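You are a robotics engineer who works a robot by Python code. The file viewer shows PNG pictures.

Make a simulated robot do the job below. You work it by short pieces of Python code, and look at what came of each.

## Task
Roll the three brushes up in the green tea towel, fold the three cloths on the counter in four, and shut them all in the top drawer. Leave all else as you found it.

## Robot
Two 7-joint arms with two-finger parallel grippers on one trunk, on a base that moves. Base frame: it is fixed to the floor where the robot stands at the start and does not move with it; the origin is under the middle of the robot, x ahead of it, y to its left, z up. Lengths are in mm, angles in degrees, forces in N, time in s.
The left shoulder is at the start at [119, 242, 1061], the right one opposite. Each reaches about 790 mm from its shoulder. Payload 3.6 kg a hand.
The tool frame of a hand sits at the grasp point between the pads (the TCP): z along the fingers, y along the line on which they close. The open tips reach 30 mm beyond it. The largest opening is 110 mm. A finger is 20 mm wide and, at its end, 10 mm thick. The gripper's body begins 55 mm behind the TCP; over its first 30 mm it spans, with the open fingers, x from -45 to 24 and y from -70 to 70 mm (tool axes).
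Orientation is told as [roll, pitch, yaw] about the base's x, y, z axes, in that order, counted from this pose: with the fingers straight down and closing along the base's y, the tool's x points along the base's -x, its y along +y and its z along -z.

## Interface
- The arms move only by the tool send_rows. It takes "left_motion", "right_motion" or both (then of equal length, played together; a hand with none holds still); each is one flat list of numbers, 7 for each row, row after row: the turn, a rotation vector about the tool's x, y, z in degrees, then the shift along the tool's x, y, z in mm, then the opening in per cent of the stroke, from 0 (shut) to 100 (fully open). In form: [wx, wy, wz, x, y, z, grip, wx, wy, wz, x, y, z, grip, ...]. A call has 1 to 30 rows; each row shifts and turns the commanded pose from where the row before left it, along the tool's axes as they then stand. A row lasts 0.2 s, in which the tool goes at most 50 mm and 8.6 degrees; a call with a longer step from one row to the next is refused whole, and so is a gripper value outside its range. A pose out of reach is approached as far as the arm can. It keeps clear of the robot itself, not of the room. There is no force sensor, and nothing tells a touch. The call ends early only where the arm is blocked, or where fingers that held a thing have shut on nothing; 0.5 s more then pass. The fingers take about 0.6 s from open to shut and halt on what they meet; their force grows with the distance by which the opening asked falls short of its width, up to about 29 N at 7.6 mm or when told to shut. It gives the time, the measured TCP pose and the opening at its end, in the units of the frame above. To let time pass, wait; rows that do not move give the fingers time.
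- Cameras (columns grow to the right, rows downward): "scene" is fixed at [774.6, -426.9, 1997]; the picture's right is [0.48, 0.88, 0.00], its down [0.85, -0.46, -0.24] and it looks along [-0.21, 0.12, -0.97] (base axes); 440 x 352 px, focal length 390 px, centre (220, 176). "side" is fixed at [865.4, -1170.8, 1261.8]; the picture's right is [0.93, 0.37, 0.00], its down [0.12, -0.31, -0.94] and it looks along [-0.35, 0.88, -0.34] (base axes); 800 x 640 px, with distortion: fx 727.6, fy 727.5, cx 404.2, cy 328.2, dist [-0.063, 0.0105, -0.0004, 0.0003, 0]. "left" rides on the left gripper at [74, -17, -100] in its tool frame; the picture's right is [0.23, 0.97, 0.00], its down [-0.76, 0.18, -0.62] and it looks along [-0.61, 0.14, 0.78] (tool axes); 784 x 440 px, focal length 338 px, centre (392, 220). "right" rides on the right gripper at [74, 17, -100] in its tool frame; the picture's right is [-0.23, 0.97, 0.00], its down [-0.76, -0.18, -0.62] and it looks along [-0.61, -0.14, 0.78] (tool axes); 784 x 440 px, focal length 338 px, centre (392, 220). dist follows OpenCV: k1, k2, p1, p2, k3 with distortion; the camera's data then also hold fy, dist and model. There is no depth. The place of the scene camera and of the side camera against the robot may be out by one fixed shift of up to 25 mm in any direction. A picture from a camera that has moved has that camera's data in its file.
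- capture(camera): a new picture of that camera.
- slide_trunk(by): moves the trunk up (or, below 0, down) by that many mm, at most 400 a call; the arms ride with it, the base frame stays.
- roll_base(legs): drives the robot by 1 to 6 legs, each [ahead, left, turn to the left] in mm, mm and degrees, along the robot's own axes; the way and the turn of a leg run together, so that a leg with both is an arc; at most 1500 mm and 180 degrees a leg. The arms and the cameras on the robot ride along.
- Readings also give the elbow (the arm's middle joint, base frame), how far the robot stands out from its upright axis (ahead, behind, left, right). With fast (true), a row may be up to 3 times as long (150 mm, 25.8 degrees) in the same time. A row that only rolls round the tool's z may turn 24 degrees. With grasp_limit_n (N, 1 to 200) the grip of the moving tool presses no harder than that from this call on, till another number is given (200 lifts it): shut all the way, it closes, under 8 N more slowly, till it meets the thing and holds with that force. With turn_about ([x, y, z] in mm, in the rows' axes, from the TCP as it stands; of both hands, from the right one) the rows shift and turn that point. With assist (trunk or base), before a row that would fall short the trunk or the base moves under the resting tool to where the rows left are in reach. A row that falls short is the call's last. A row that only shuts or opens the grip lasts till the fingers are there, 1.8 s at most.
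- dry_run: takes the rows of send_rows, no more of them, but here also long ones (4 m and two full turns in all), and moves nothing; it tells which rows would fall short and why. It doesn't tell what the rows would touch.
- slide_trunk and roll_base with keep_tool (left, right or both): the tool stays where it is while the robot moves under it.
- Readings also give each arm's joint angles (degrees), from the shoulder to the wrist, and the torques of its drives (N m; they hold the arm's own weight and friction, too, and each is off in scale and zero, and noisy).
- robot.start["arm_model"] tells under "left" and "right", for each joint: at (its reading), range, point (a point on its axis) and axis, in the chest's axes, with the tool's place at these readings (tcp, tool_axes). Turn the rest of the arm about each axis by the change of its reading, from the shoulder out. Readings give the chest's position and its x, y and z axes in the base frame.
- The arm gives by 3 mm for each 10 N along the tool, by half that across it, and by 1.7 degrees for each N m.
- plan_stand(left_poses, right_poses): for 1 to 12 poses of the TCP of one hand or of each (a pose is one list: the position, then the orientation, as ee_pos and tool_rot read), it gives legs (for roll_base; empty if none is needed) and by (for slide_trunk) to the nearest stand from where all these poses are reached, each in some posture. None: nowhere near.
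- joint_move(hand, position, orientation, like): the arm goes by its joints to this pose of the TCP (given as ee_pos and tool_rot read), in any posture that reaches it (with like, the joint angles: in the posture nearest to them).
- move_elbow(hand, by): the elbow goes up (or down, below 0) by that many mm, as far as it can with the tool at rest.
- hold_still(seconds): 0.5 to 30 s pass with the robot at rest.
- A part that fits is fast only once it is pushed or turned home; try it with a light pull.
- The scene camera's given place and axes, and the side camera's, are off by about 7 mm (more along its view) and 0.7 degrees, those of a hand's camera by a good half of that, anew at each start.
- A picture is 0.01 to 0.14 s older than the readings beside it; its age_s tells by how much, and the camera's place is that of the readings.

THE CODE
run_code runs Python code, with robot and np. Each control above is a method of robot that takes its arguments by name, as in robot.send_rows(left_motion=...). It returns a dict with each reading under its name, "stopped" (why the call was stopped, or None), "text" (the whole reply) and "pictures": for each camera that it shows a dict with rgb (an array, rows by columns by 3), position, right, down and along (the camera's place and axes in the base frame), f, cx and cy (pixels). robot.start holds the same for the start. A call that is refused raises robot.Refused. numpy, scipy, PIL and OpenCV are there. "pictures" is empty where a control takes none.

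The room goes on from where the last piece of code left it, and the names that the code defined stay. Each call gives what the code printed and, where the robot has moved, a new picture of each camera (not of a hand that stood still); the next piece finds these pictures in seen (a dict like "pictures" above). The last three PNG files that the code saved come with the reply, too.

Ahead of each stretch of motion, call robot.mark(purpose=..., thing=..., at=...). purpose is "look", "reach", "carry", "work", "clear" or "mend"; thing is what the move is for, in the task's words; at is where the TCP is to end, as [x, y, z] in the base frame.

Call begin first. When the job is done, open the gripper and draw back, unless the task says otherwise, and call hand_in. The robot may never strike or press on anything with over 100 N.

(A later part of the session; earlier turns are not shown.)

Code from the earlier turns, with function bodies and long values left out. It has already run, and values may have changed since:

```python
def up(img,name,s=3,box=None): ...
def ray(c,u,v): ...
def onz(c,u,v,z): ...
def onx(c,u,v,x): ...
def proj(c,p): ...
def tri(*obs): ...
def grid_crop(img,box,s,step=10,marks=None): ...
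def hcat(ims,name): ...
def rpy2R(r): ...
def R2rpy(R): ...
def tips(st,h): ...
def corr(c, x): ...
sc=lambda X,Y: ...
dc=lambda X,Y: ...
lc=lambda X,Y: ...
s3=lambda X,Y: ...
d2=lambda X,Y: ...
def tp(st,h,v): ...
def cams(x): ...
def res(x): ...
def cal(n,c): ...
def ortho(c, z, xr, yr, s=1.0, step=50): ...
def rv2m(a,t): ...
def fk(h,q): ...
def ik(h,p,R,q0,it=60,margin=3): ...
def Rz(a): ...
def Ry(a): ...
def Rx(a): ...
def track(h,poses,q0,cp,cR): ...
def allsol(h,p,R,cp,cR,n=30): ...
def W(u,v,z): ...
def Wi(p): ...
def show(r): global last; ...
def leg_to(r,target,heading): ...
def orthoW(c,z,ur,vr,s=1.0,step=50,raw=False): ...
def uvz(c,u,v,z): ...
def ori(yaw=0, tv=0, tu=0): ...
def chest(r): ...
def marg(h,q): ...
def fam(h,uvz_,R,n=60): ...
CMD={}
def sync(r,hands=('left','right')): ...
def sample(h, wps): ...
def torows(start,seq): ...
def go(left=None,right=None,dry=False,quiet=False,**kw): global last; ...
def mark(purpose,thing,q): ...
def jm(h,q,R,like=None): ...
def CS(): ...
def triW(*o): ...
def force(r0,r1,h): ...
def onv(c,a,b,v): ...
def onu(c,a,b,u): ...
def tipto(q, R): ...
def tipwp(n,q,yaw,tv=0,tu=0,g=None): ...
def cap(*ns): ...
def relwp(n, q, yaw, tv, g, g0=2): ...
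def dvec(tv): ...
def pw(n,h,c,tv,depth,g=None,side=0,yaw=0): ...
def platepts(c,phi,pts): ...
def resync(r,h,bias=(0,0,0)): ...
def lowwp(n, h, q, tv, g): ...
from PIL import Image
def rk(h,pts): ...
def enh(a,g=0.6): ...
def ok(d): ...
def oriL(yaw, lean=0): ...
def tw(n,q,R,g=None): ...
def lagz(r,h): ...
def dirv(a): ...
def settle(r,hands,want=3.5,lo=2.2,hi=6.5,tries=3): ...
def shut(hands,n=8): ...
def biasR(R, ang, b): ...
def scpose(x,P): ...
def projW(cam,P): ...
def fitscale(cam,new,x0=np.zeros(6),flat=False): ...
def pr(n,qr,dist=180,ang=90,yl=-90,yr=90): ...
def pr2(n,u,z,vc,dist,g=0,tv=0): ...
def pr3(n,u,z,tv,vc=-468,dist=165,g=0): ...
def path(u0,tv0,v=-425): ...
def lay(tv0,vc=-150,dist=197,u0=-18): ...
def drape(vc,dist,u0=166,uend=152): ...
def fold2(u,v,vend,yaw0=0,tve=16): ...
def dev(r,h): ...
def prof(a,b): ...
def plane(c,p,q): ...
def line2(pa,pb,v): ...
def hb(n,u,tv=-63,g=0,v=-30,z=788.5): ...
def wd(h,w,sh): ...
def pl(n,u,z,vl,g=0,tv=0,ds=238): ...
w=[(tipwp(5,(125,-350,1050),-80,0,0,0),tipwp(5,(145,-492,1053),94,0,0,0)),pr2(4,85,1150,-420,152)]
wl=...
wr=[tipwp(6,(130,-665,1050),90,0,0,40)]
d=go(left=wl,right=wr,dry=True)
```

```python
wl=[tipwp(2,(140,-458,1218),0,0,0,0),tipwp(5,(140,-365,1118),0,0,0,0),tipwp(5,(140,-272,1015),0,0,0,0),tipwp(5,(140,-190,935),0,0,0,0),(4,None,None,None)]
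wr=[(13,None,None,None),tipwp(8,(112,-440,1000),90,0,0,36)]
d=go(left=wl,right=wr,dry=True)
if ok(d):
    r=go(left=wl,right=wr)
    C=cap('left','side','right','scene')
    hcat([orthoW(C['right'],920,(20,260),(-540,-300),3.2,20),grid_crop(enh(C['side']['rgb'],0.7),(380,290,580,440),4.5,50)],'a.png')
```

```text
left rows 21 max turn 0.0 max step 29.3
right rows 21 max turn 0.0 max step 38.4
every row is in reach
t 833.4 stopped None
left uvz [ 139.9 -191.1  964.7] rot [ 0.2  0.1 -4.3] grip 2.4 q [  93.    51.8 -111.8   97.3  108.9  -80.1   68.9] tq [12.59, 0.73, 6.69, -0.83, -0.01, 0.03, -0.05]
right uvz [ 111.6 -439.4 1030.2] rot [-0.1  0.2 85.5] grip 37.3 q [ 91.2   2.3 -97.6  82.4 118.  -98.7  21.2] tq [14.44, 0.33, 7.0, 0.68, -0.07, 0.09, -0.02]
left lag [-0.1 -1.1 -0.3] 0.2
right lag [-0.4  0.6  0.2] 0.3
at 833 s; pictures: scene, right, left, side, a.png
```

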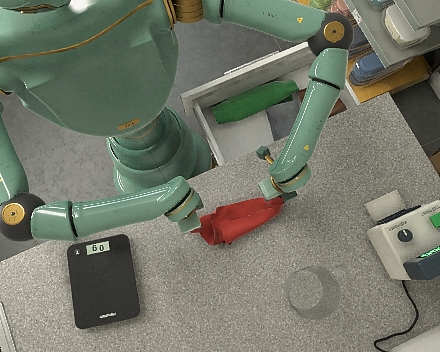

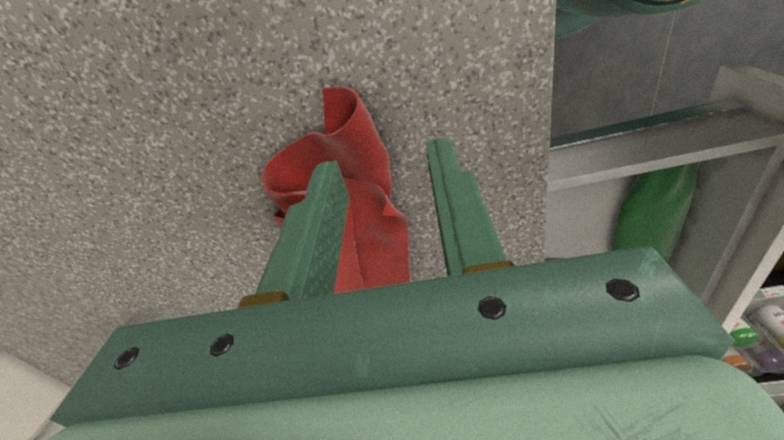

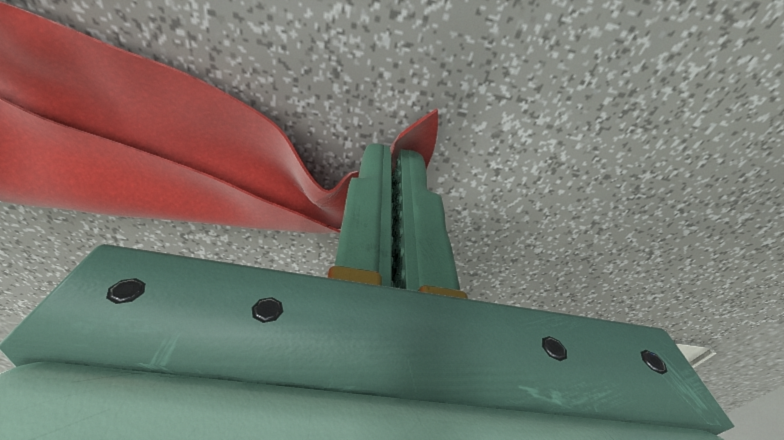

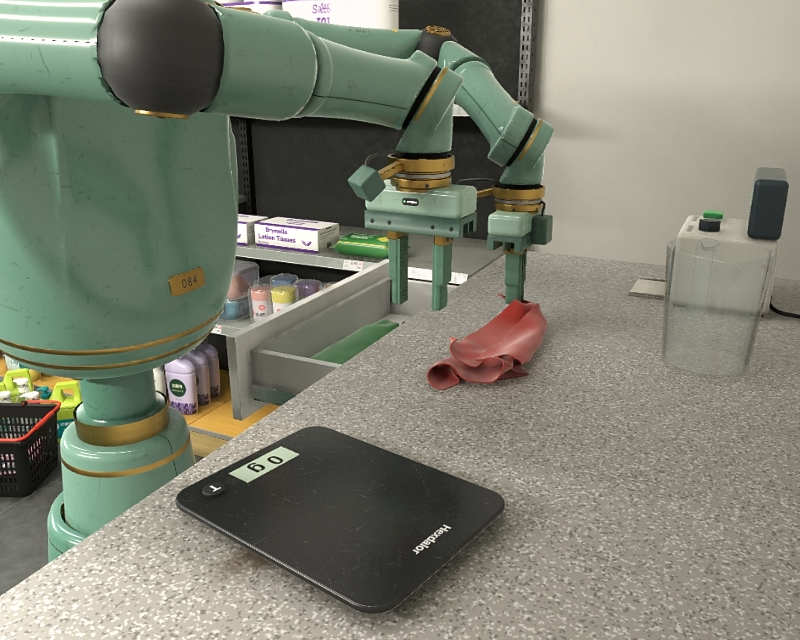

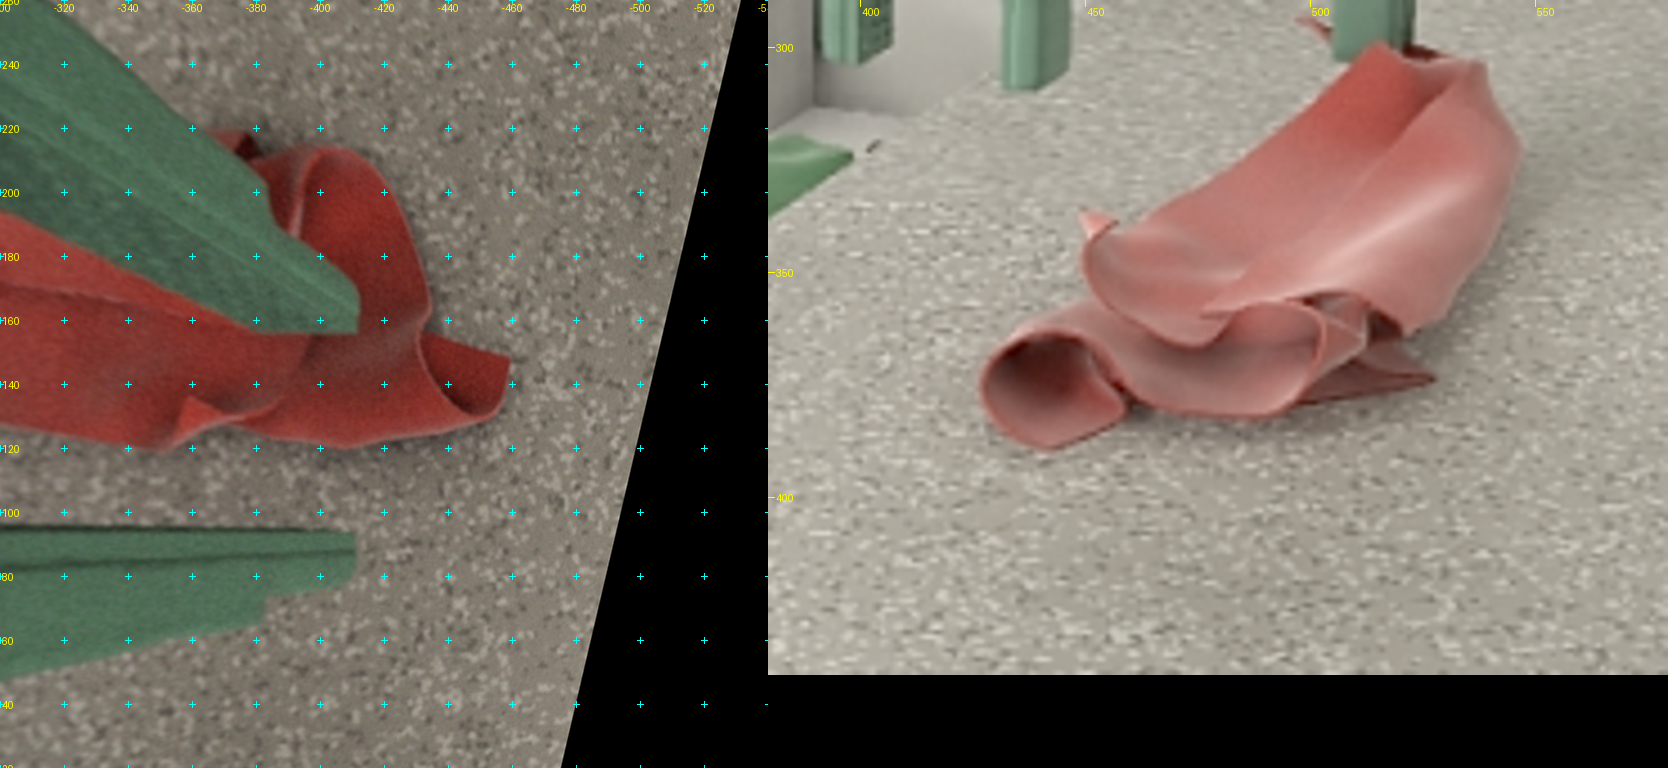

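```python
mark('reach','red cloth',(182,-365,945))
wr=[tipwp(4,(178,-385,975),90,-6,0,40)]
d=go(right=wr,dry=True)
if ok(d):
    r=go(right=wr)
    C0=C
    C=cap('left','side','right','scene')
    hcat([orthoW(C['right'],922,(90,250),(-470,-290),4.5,20),grid_crop(enh(C['right']['rgb'],0.6),(280,100,500,290),4,20)],'a.png')
```

```text
right rows 4 max turn 1.5 max step 27.5
every row is in reach
t 834.7 stopped None
left uvz [ 139.9 -191.   964.7] rot [ 0.2  0.1 -4.3] grip 2.4 q [  93.    51.8 -111.8   97.3  108.9  -80.1   68.9] tq [12.14, 0.52, 6.46, -0.92, 0.05, 0.06, -0.1]
right uvz [ 174.4 -385.3 1004.2] rot [-5.8  0.3 85.5] grip 40.2 q [ 86.1 -12.5 -96.1  53.9 109.4 -95.7   7.3] tq [15.85, -0.89, 5.2, 0.4, -0.18, 0.09, 0.05]
right lag [-0.4 -0.3 -0.6] 0.4
at 835 s; pictures: scene, right, side, a.png
```

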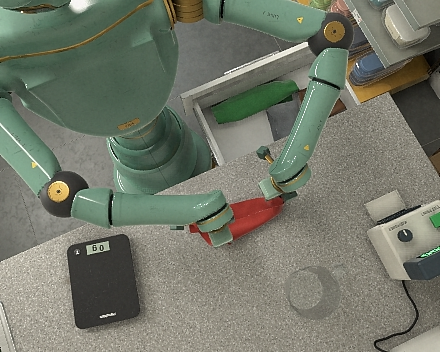

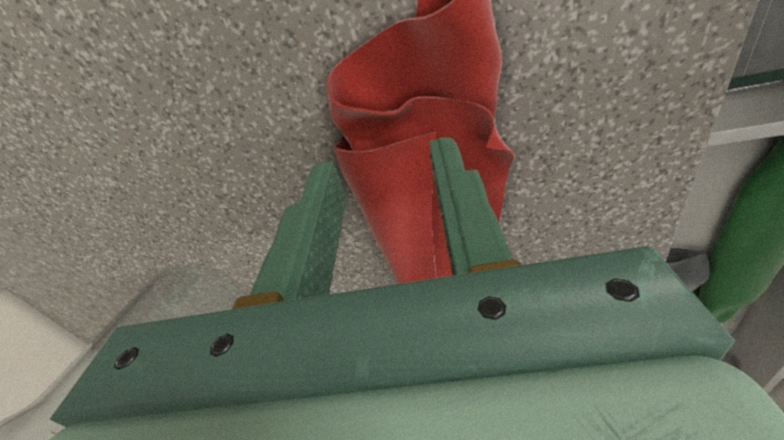

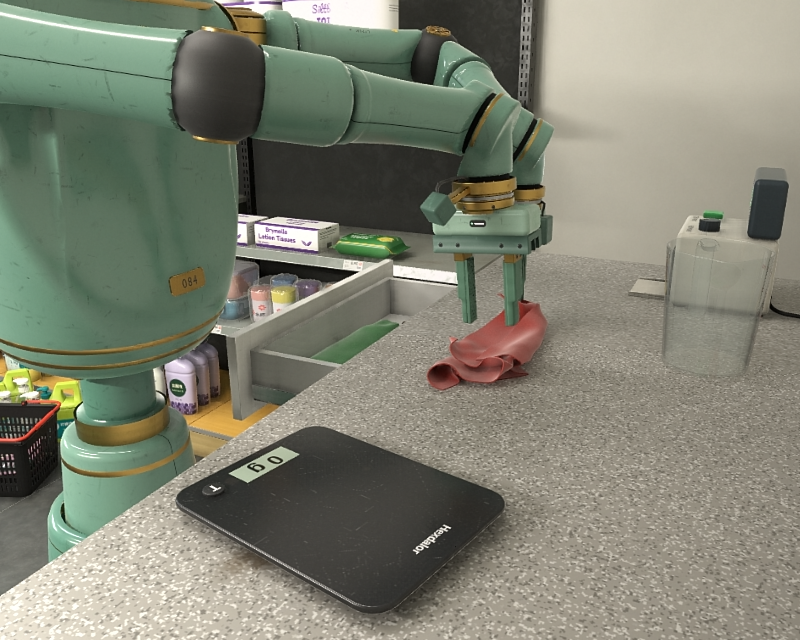

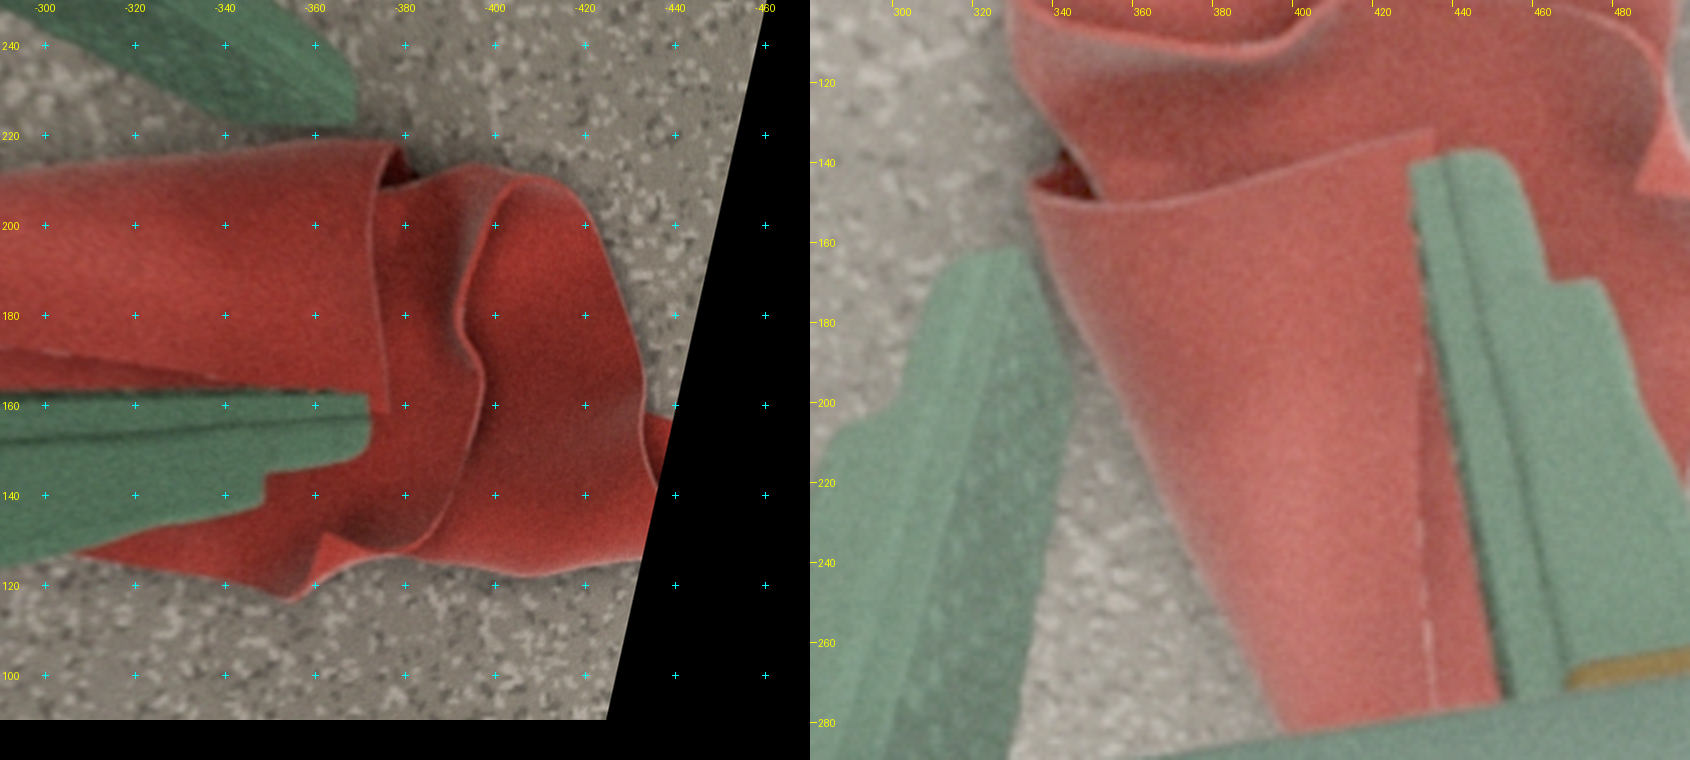

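```python
print(triW((C['side'],476,359),(C['right'],435,131)),triW((C0['right'],352,190),(C['right'],435,131)))
R=oriL(82,-22)
q=np.array((190.,-349,914))
wr=[tw(3,q+[0,-8,38],R,32),tw(2,q+[0,0,10],R,32),tw(1,q,R,32)]
d=go(right=wr,dry=True)
if ok(d):
    r=go(right=wr)
    r=settle(r,['right'],want=3.5,lo=2.4,hi=5.5)
    print(dev(r,'right').round(2).tolist(),Wi(CMD['right'][0]))
    C=cap('right','side')
    hcat([Image.fromarray(enh(C['right']['rgb'],0.7)),grid_crop(enh(C['side']['rgb'],0.7),(400,280,580,400),4.5,50)],'a.png')
```

```text
(array([ 155.7, -376.9,  918.3]), [3.3, 3.3]) (array([ 162.1, -361.3,  883.4]), [2.2, 2.2])
right rows 6 max turn 7.9 max step 14.7
every row is in reach
t 836.3 stopped None
left uvz [ 138.9 -190.9  965.1] rot [ 0.2  0.1 -4.3] grip 2.4 q [  93.    51.8 -111.8   97.2  108.8  -80.    68.9] tq [12.11, -0.24, 7.02, -0.65, -0.05, 0.06, -0.13]
right uvz [ 188.4 -359.7  945.8] rot [ -0.1 -22.3  77.7] grip 32.1 q [ 73.5  -8.2 -87.4  49.5 100.2 -71.3  -6.5] tq [10.54, -0.82, 2.11, 1.42, -0.12, -0.12, 0.15]
right lag [-0.1  0.4  4. ] 0.3
[0.28, -0.13, -0.06] [ 188.4 -360.1  941.8]
at 836 s; pictures: scene, right, side, a.png
```

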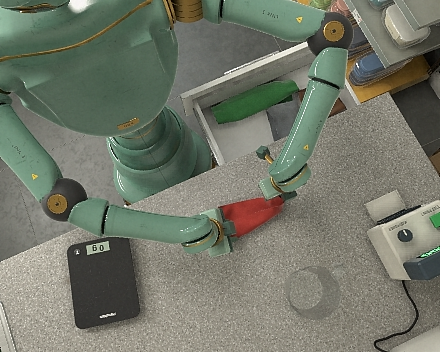

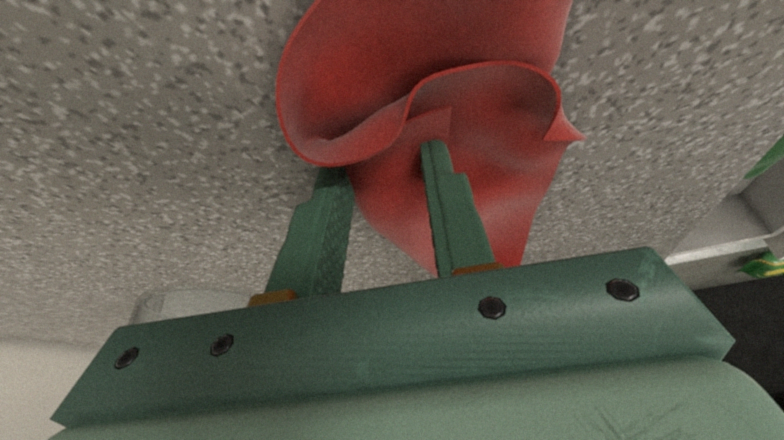

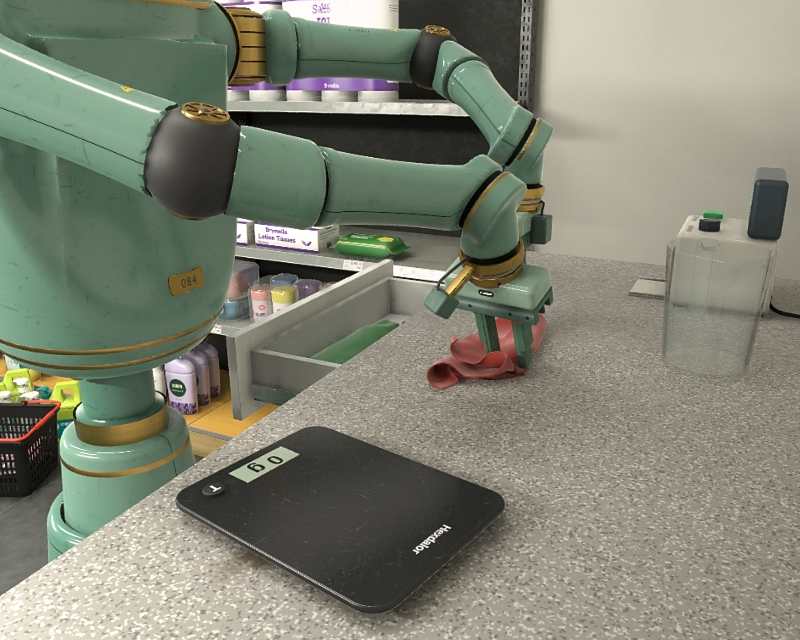

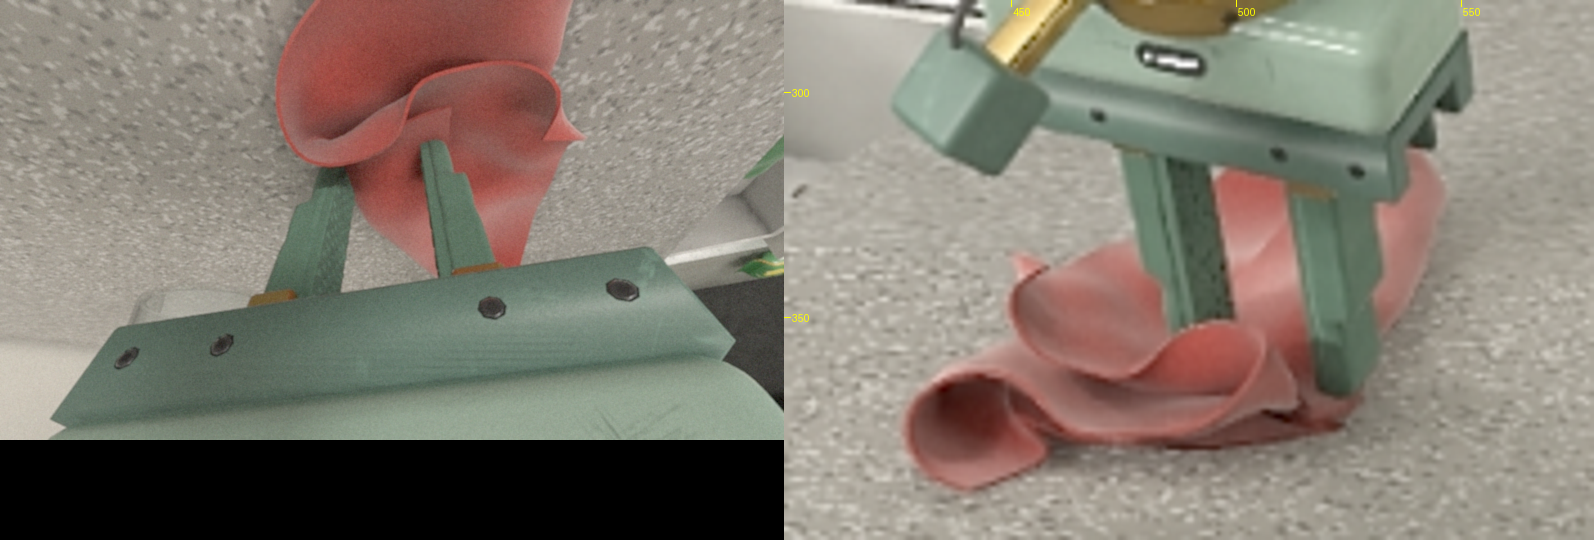

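```python
r=go(right=[(6,None,None,0),(2,None,None,0)],quiet=True);print(r['right_grip_width'])
if r['right_grip_width']>1.5:
    mark('mend','red cloth',(180,-385,1000))
    r=go(right=[tw(2,(190,-351,930),R,0),tw(3,(186,-360,972),oriL(84,-16),0)])
C=cap('right','side')
hcat([Image.fromarray(enh(C['right']['rgb'],0.7)),grid_crop(enh(C['side']['rgb'],0.7),(400,280,580,400),4.5,50)],'a.png')
```

```text
right lag [0.  0.4 4.3] 0.5
4.3
t 840.7 stopped None
left uvz [ 140.1 -191.5  964.7] rot [ 0.   0.1 -4.5] grip 2.4 q [  93.    51.8 -111.8   97.3  108.9  -80.    68.8] tq [11.98, 1.61, 6.32, -1.27, -0.23, -0.37, -0.05]
right uvz [ 184.5 -367.2 1000.3] rot [  0.2 -16.1  79.5] grip 3.8 q [ 80.4  -7.8 -86.9  54.1 106.6 -84.2   1.5] tq [16.34, 0.14, 5.31, 0.88, -0.08, -0.2, -0.01]
right lag [-0.6  1.1 -0.5] 0.3
at 842 s; pictures: scene, right, side, a.png
```

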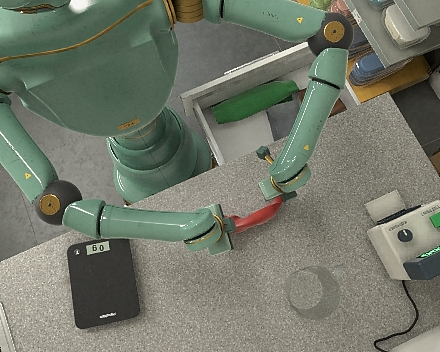

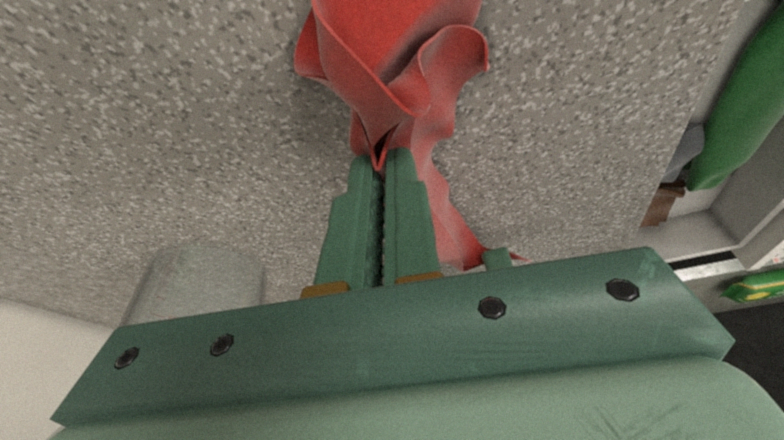

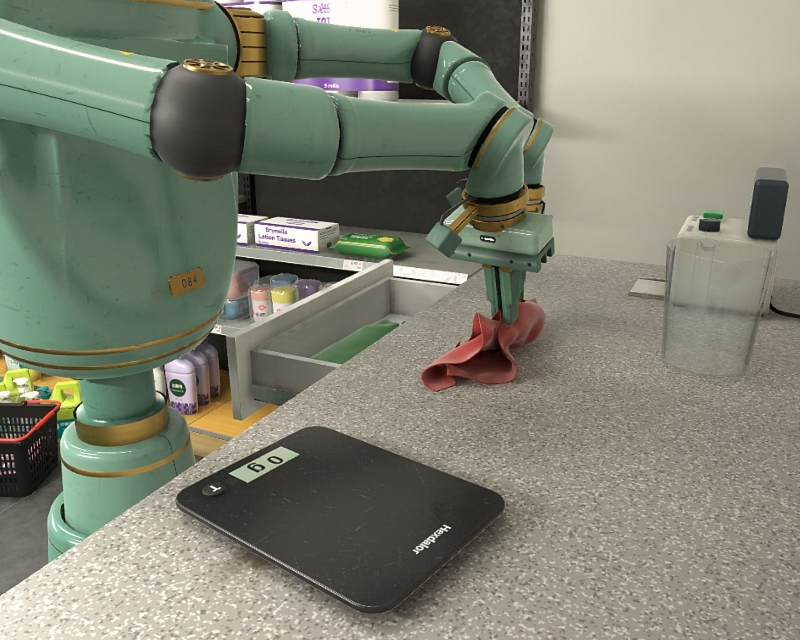

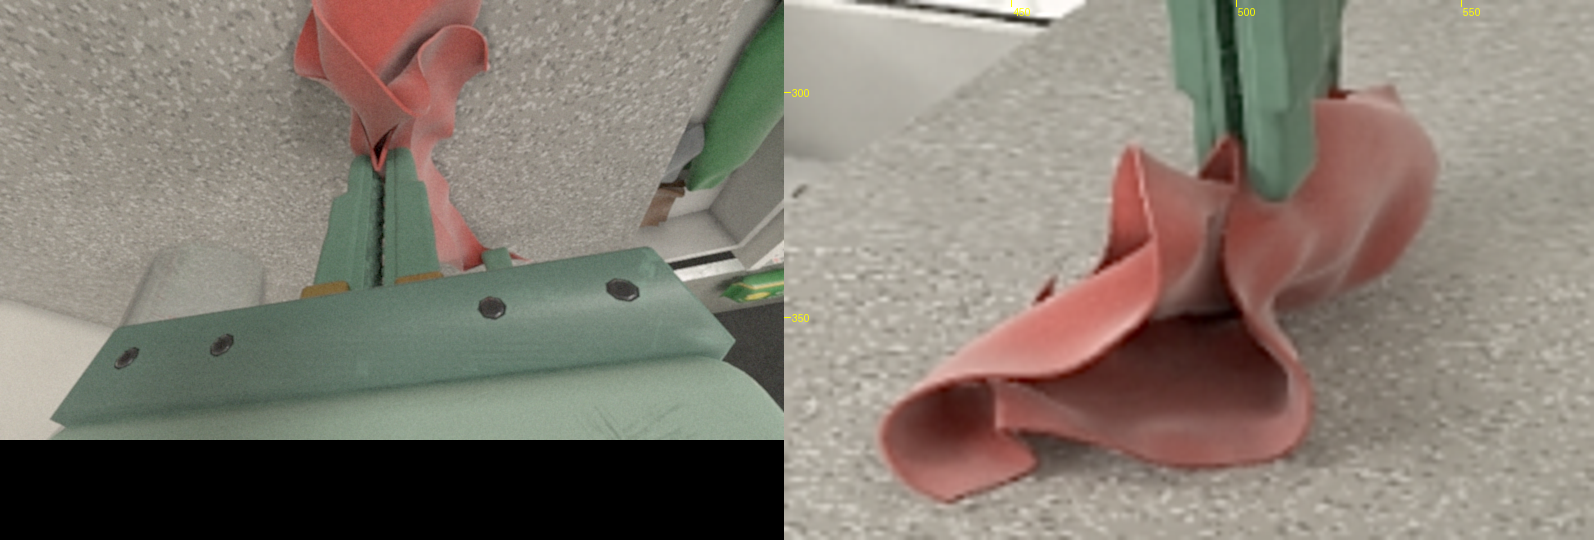

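```python
mark('mend','red cloth',(112,-362,950))
wr=[tw(4,(102,-364,968),oriL(90,-10),0),tw(3,(112,-362,924),oriL(90,-8),0)]
d=go(right=wr,dry=True)
if ok(d):
    r=go(right=wr)
    C=cap('right','side')
    hcat([Image.fromarray(enh(C['right']['rgb'],0.7)),grid_crop(enh(C['side']['rgb'],0.7),(370,280,570,400),4.5,50)],'a.png')
```

```text
right rows 7 max turn 2.1 max step 26.3
every row is in reach
t 843.5 stopped None
left uvz [ 138.7 -192.5  963.7] rot [-0.1  0.4 -4.6] grip 2.7 q [  92.7   51.7 -111.8   97.2  109.   -79.8   68.5] tq [13.38, 2.16, 6.62, -3.0, -0.96, -0.74, 0.05]
right uvz [ 112.6 -365.   955. ] rot [-0.3 -8.4 85.5] grip 3.8 q [ 78.4  -7.8 -95.9  66.4 103.7 -85.8  11. ] tq [13.35, 0.27, 4.07, 1.41, 0.17, -0.82, 0.03]
right lag [0.6 1.2 1.3] 0.6
at 844 s; pictures: scene, right, side, a.png
```

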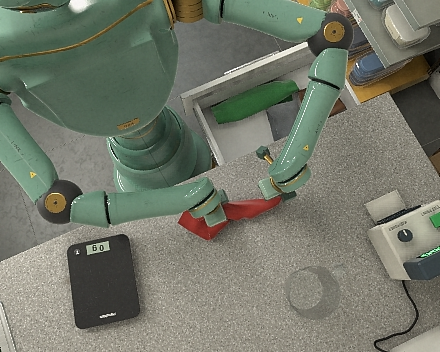

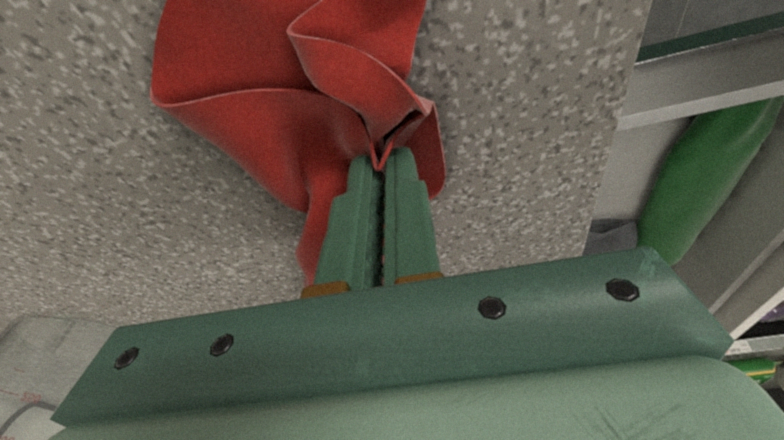

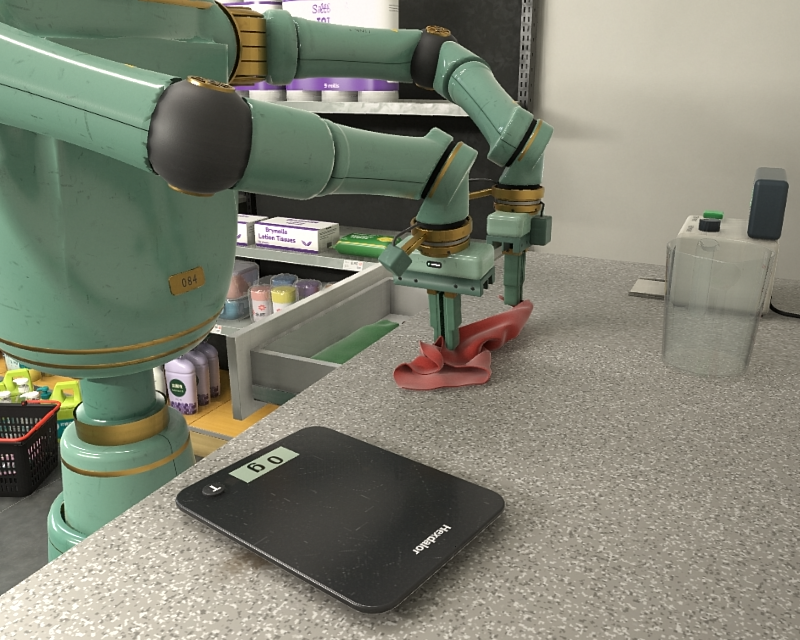

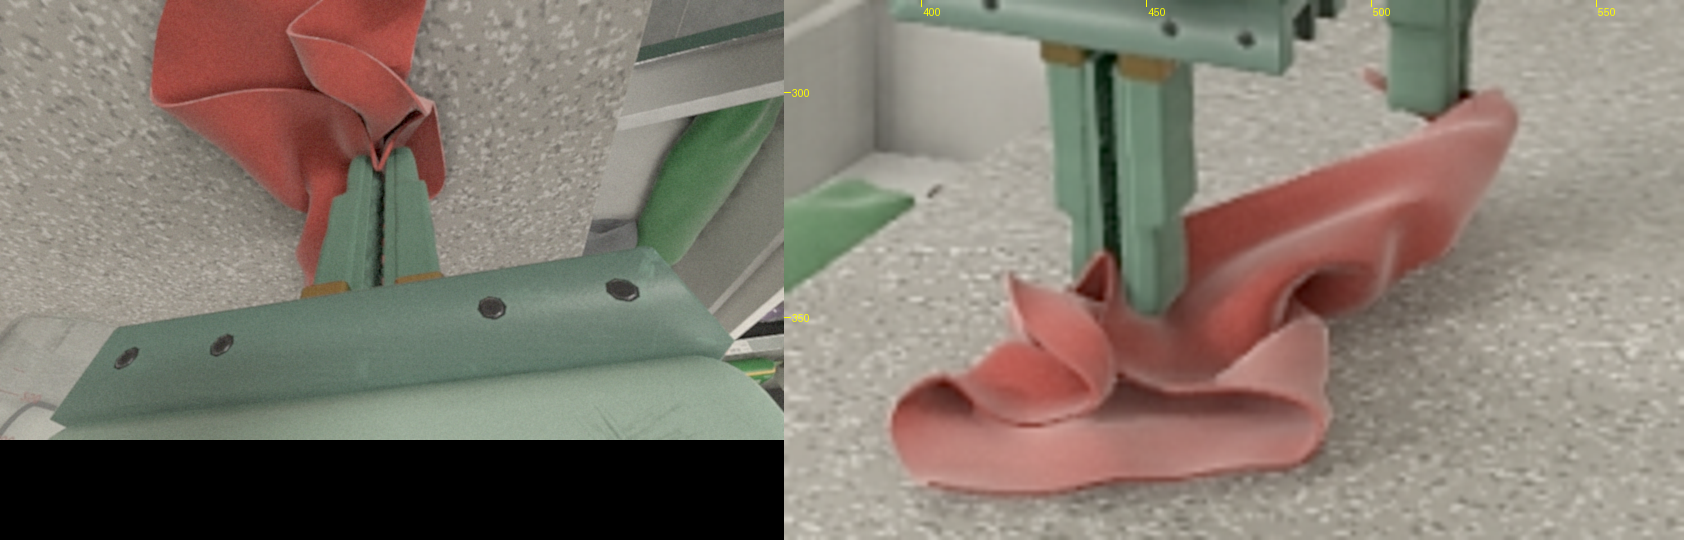

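```python
wr=[tw(3,(138,-354,922),oriL(90,-10),0),tw(3,(138,-354,922),oriL(90,-10),40),tw(4,(130,-372,985),oriL(90,-6),50)]
d=go(right=wr,dry=True)
if ok(d):
    r=go(right=wr)
    C=cap('right','side','left')
    hcat([Image.fromarray(enh(C['right']['rgb'],0.7)),grid_crop(enh(C['side']['rgb'],0.7),(370,280,570,400),4.5,50)],'a.png')
    orthoW(C['right'],918,(40,240),(-470,-250),4,20).save('b.png')
```

```text
right rows 10 max turn 1.0 max step 20.8
every row is in reach
t 851.6 stopped None
left uvz [ 139.8 -190.6  964.5] rot [ 0.2  0.1 -4.3] grip 2.2 q [  92.9   51.7 -111.9   97.1  108.8  -79.9   68.9] tq [12.74, 0.49, 6.68, -0.52, 0.06, -0.01, -0.13]
right uvz [ 129.8 -375.  1014.6] rot [ 0.1 -5.8 85.6] grip 50.5 q [ 84.9  -7.4 -92.6  66.2 112.5 -95.1  12.9] tq [14.66, -1.05, 6.14, 0.6, 0.13, 0.05, -0.02]
right lag [-0.2  0.2 -0.2] 0.2
at 852 s; pictures: scene, right, side, a.png, b.png
```

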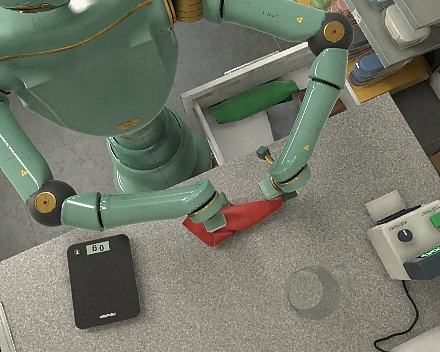

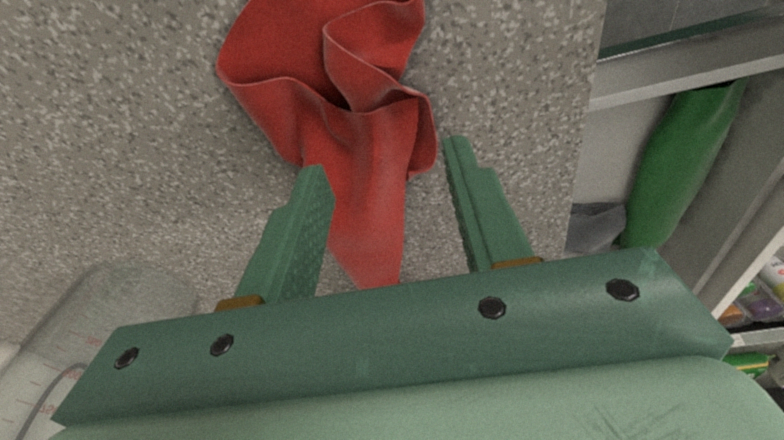

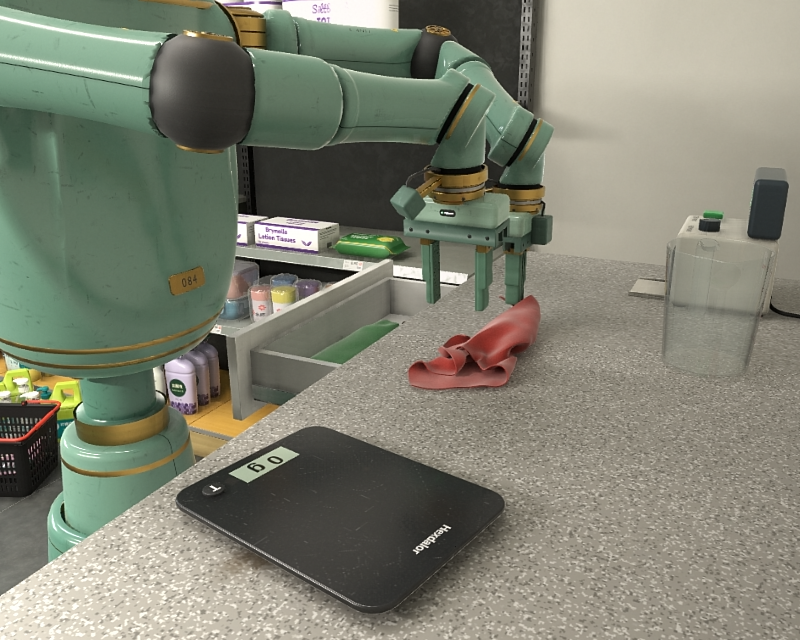

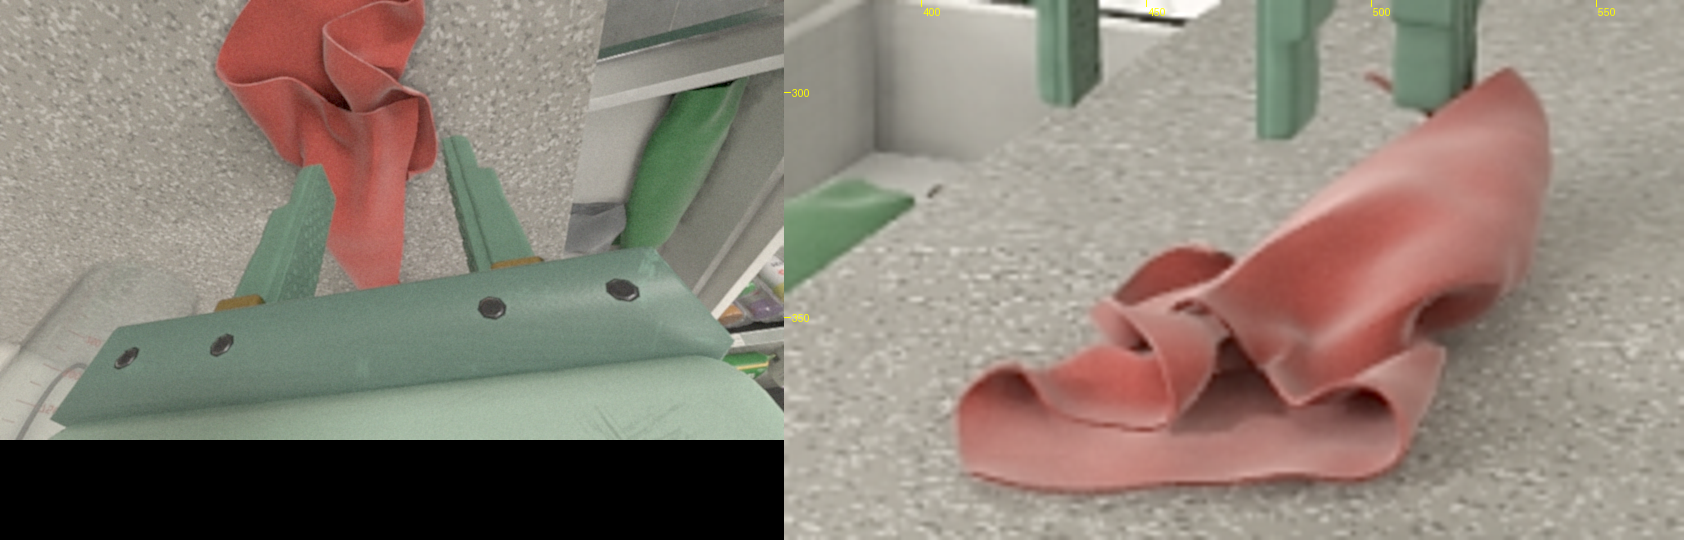

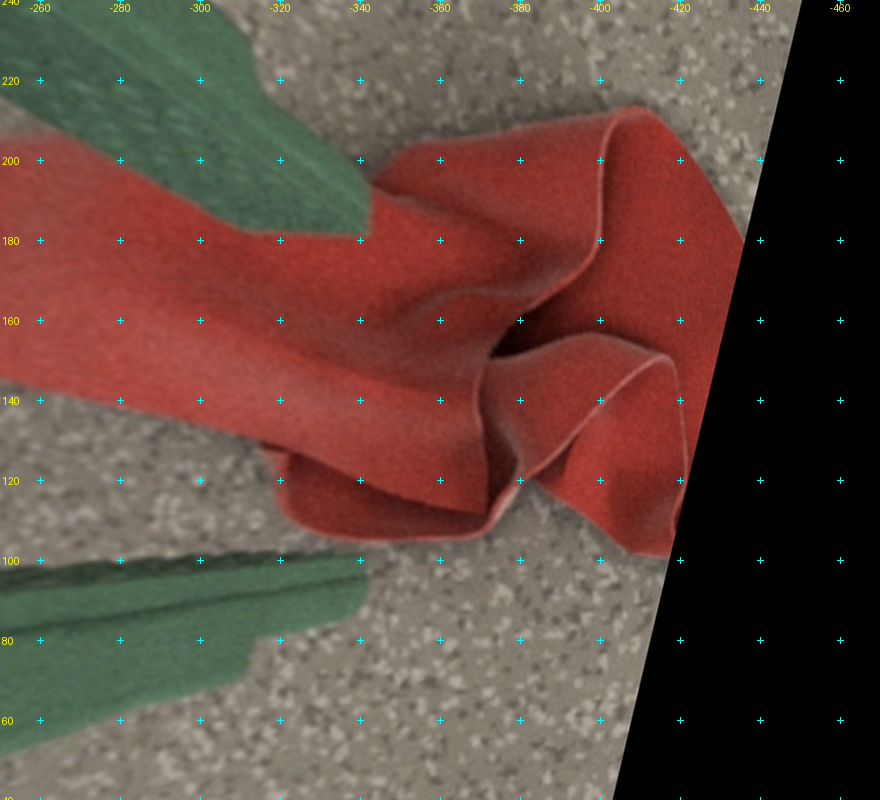

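```python
hcat([grid_crop(enh(C['right']['rgb'],0.6),(350,60,470,200),6,10),grid_crop(enh(C['side']['rgb'],0.6),(425,320,505,375),11,10)],'a.png')
for a,b in [((462,346),(417,98)),((437,349),(430,97)),((458,334),(437,155)),((469,337),(407,180)),((484,369),(352,111))]:
    print(a,b,triW((C['side'],*a),(C['right'],*b)))
```

```text
(462, 346) (417, 98) (array([ 120.5, -368.4,  923.6]), [9.8, 9.8])
(437, 349) (430, 97) (array([ 102.4, -372.2,  920.6]), [2.6, 2.6])
(458, 334) (437, 155) (array([ 108.8, -334.4,  927.3]), [3.1, 3.1])
(469, 337) (407, 180) (array([ 125.5, -322.2,  924.2]), [3.4, 3.4])
(484, 369) (352, 111) (array([ 155.8, -362. ,  898.3]), [1.8, 1.8])
at 852 s; pictures: a.png
```

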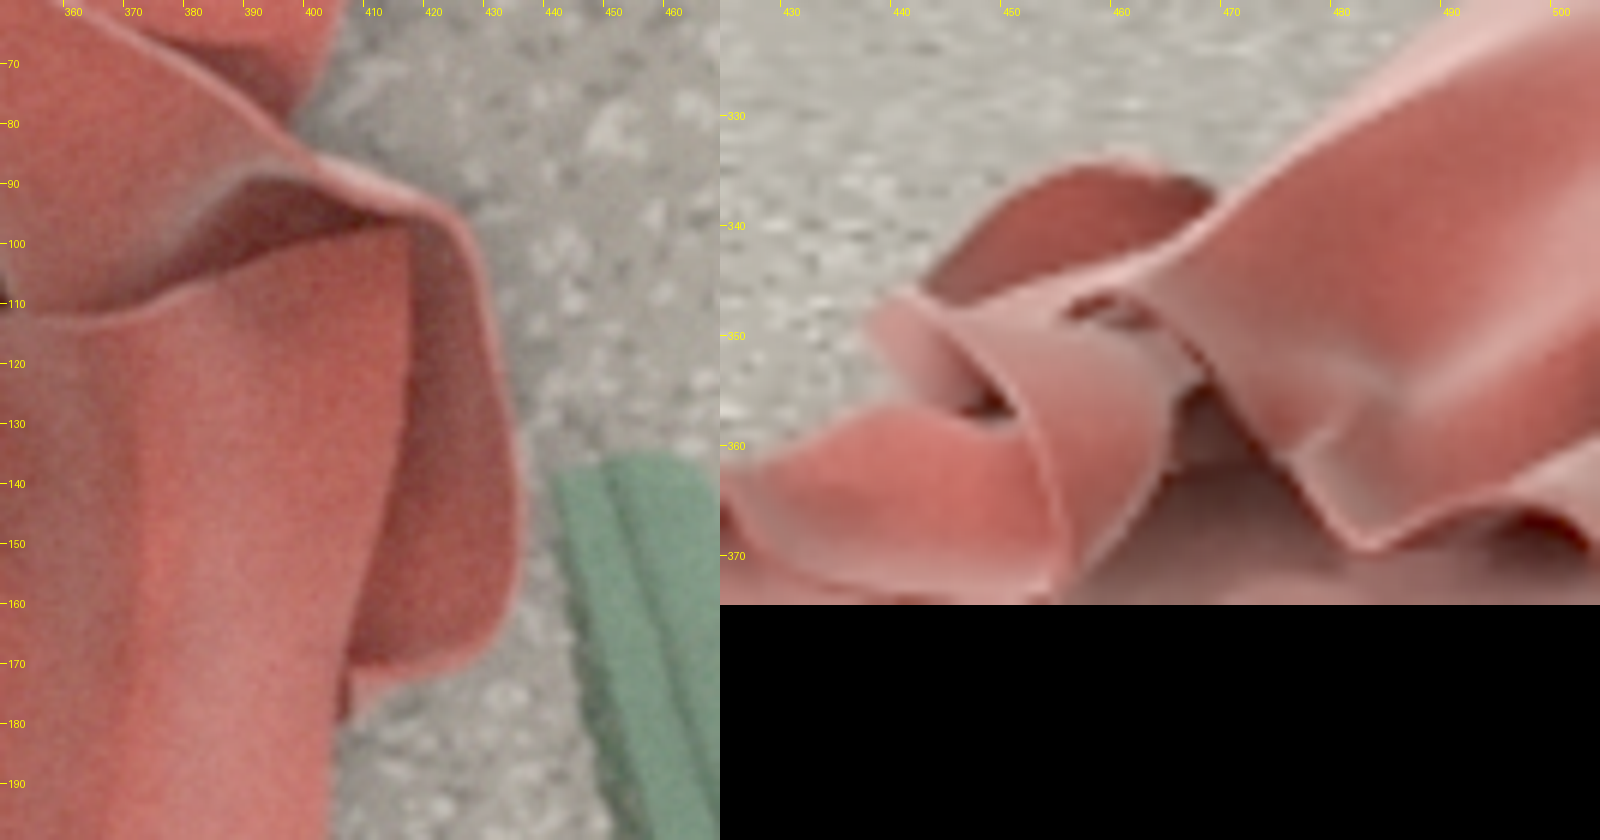

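```python
for p,z in [((432,115),925),((436,135),928),((436,155),930),((425,171),929),((417,115),925),((413,140),926),((408,165),927)]: print(p,uvz(C['right'],*p,z))
R=oriL(82,-5)
wr=[tw(4,(99,-341,942),R,30)]
r=go(right=wr)
C=cap('right','side')
hcat([grid_crop(enh(C['right']['rgb'],0.6),(280,40,520,240),3.5,20),grid_crop(enh(C['side']['rgb'],0.6),(405,300,505,375),9,10)],'a.png')
```

```text
(432, 115) [ 105.3 -362.2  925. ]
(436, 135) [ 104.9 -350.7  928. ]
(436, 155) [ 106.9 -338.3  930. ]
(425, 171) [ 115.3 -327.5  929. ]
(417, 115) [ 113.6 -364.2  925. ]
(413, 140) [ 118.7 -349.5  926. ]
(408, 165) [ 125.1 -333.2  927. ]
t 852.9 stopped None
left uvz [ 139.9 -190.8  964.7] rot [ 0.2  0.1 -4.3] grip 2.2 q [  93.    51.8 -111.9   97.2  108.8  -80.    68.9] tq [12.49, 0.17, 6.44, -0.46, 0.01, -0.06, -0.09]
right uvz [  98.4 -343.5  971.6] rot [ 0.1 -4.8 77.6] grip 29.7 q [ 81.8 -13.5 -98.1  63.4 108.1 -89.7  23.2] tq [14.28, -1.34, 5.98, 0.54, 0.13, 0.0, 0.07]
right lag [-0.2  0.1 -0.3] 0.2
at 853 s; pictures: scene, right, side, a.png
```

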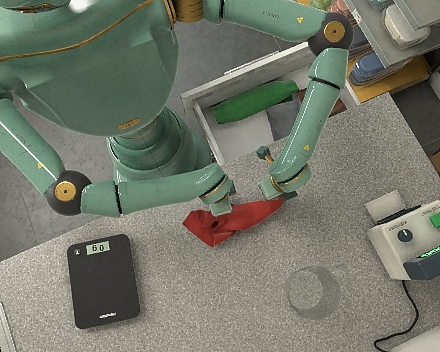

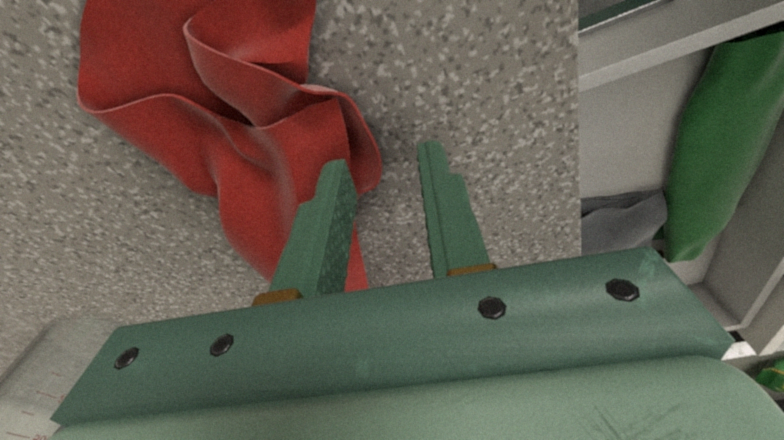

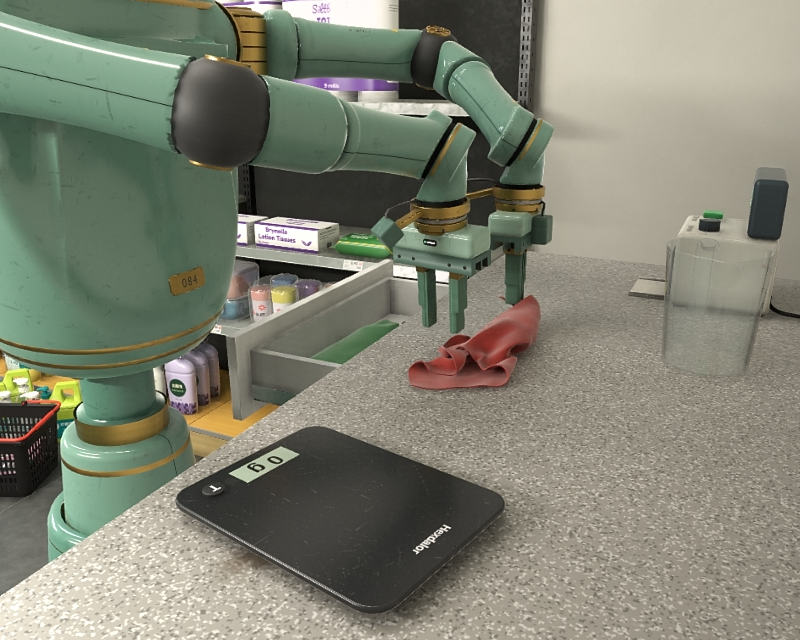

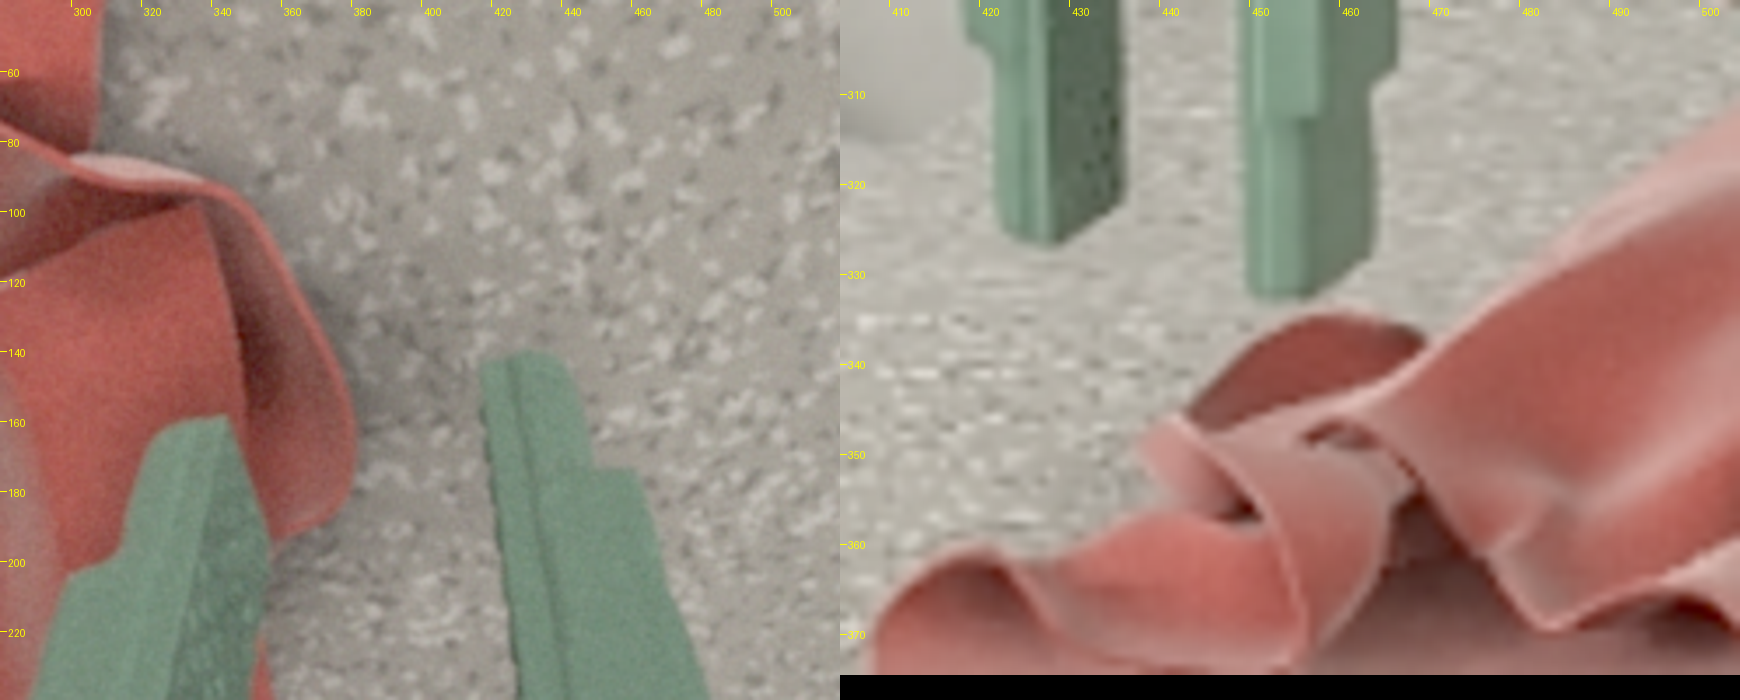

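```python
Cp=cal('right',dict(prevR)) if 'prevR' in globals() else None
c=C['right']
for z in (920,925,930):
    print(z,[uvz(c,*p,z).round(0).tolist() for p in [(337,98),(347,135),(351,160),(372,135),(381,165),(375,186),(360,193)]])
print(triW((C['side'],444,349),(c,337,98)),triW((C['side'],457,334),(c,380,172)))
print(projW(C['side'],[[114+5,-341-3,942]]))
```

```text
920 [[110.0, -371.0, 920.0], [114.0, -353.0, 920.0], [118.0, -340.0, 920.0], [103.0, -349.0, 920.0], [106.0, -332.0, 920.0], [114.0, -321.0, 920.0], [123.0, -320.0, 920.0]]
925 [[109.0, -373.0, 925.0], [113.0, -356.0, 925.0], [117.0, -343.0, 925.0], [102.0, -352.0, 925.0], [104.0, -335.0, 925.0], [112.0, -325.0, 925.0], [121.0, -323.0, 925.0]]
930 [[107.0, -374.0, 930.0], [111.0, -358.0, 930.0], [115.0, -346.0, 930.0], [101.0, -354.0, 930.0], [103.0, -338.0, 930.0], [111.0, -328.0, 930.0], [119.0, -327.0, 930.0]]
(array([ 109.3, -371.7,  921.3]), [0.6, 0.6]) (array([ 107.7, -330.8,  925.9]), [1.7, 1.7])
[[460.5 327.1]]
at 853 s; pictures: none, as the robot has not moved
```

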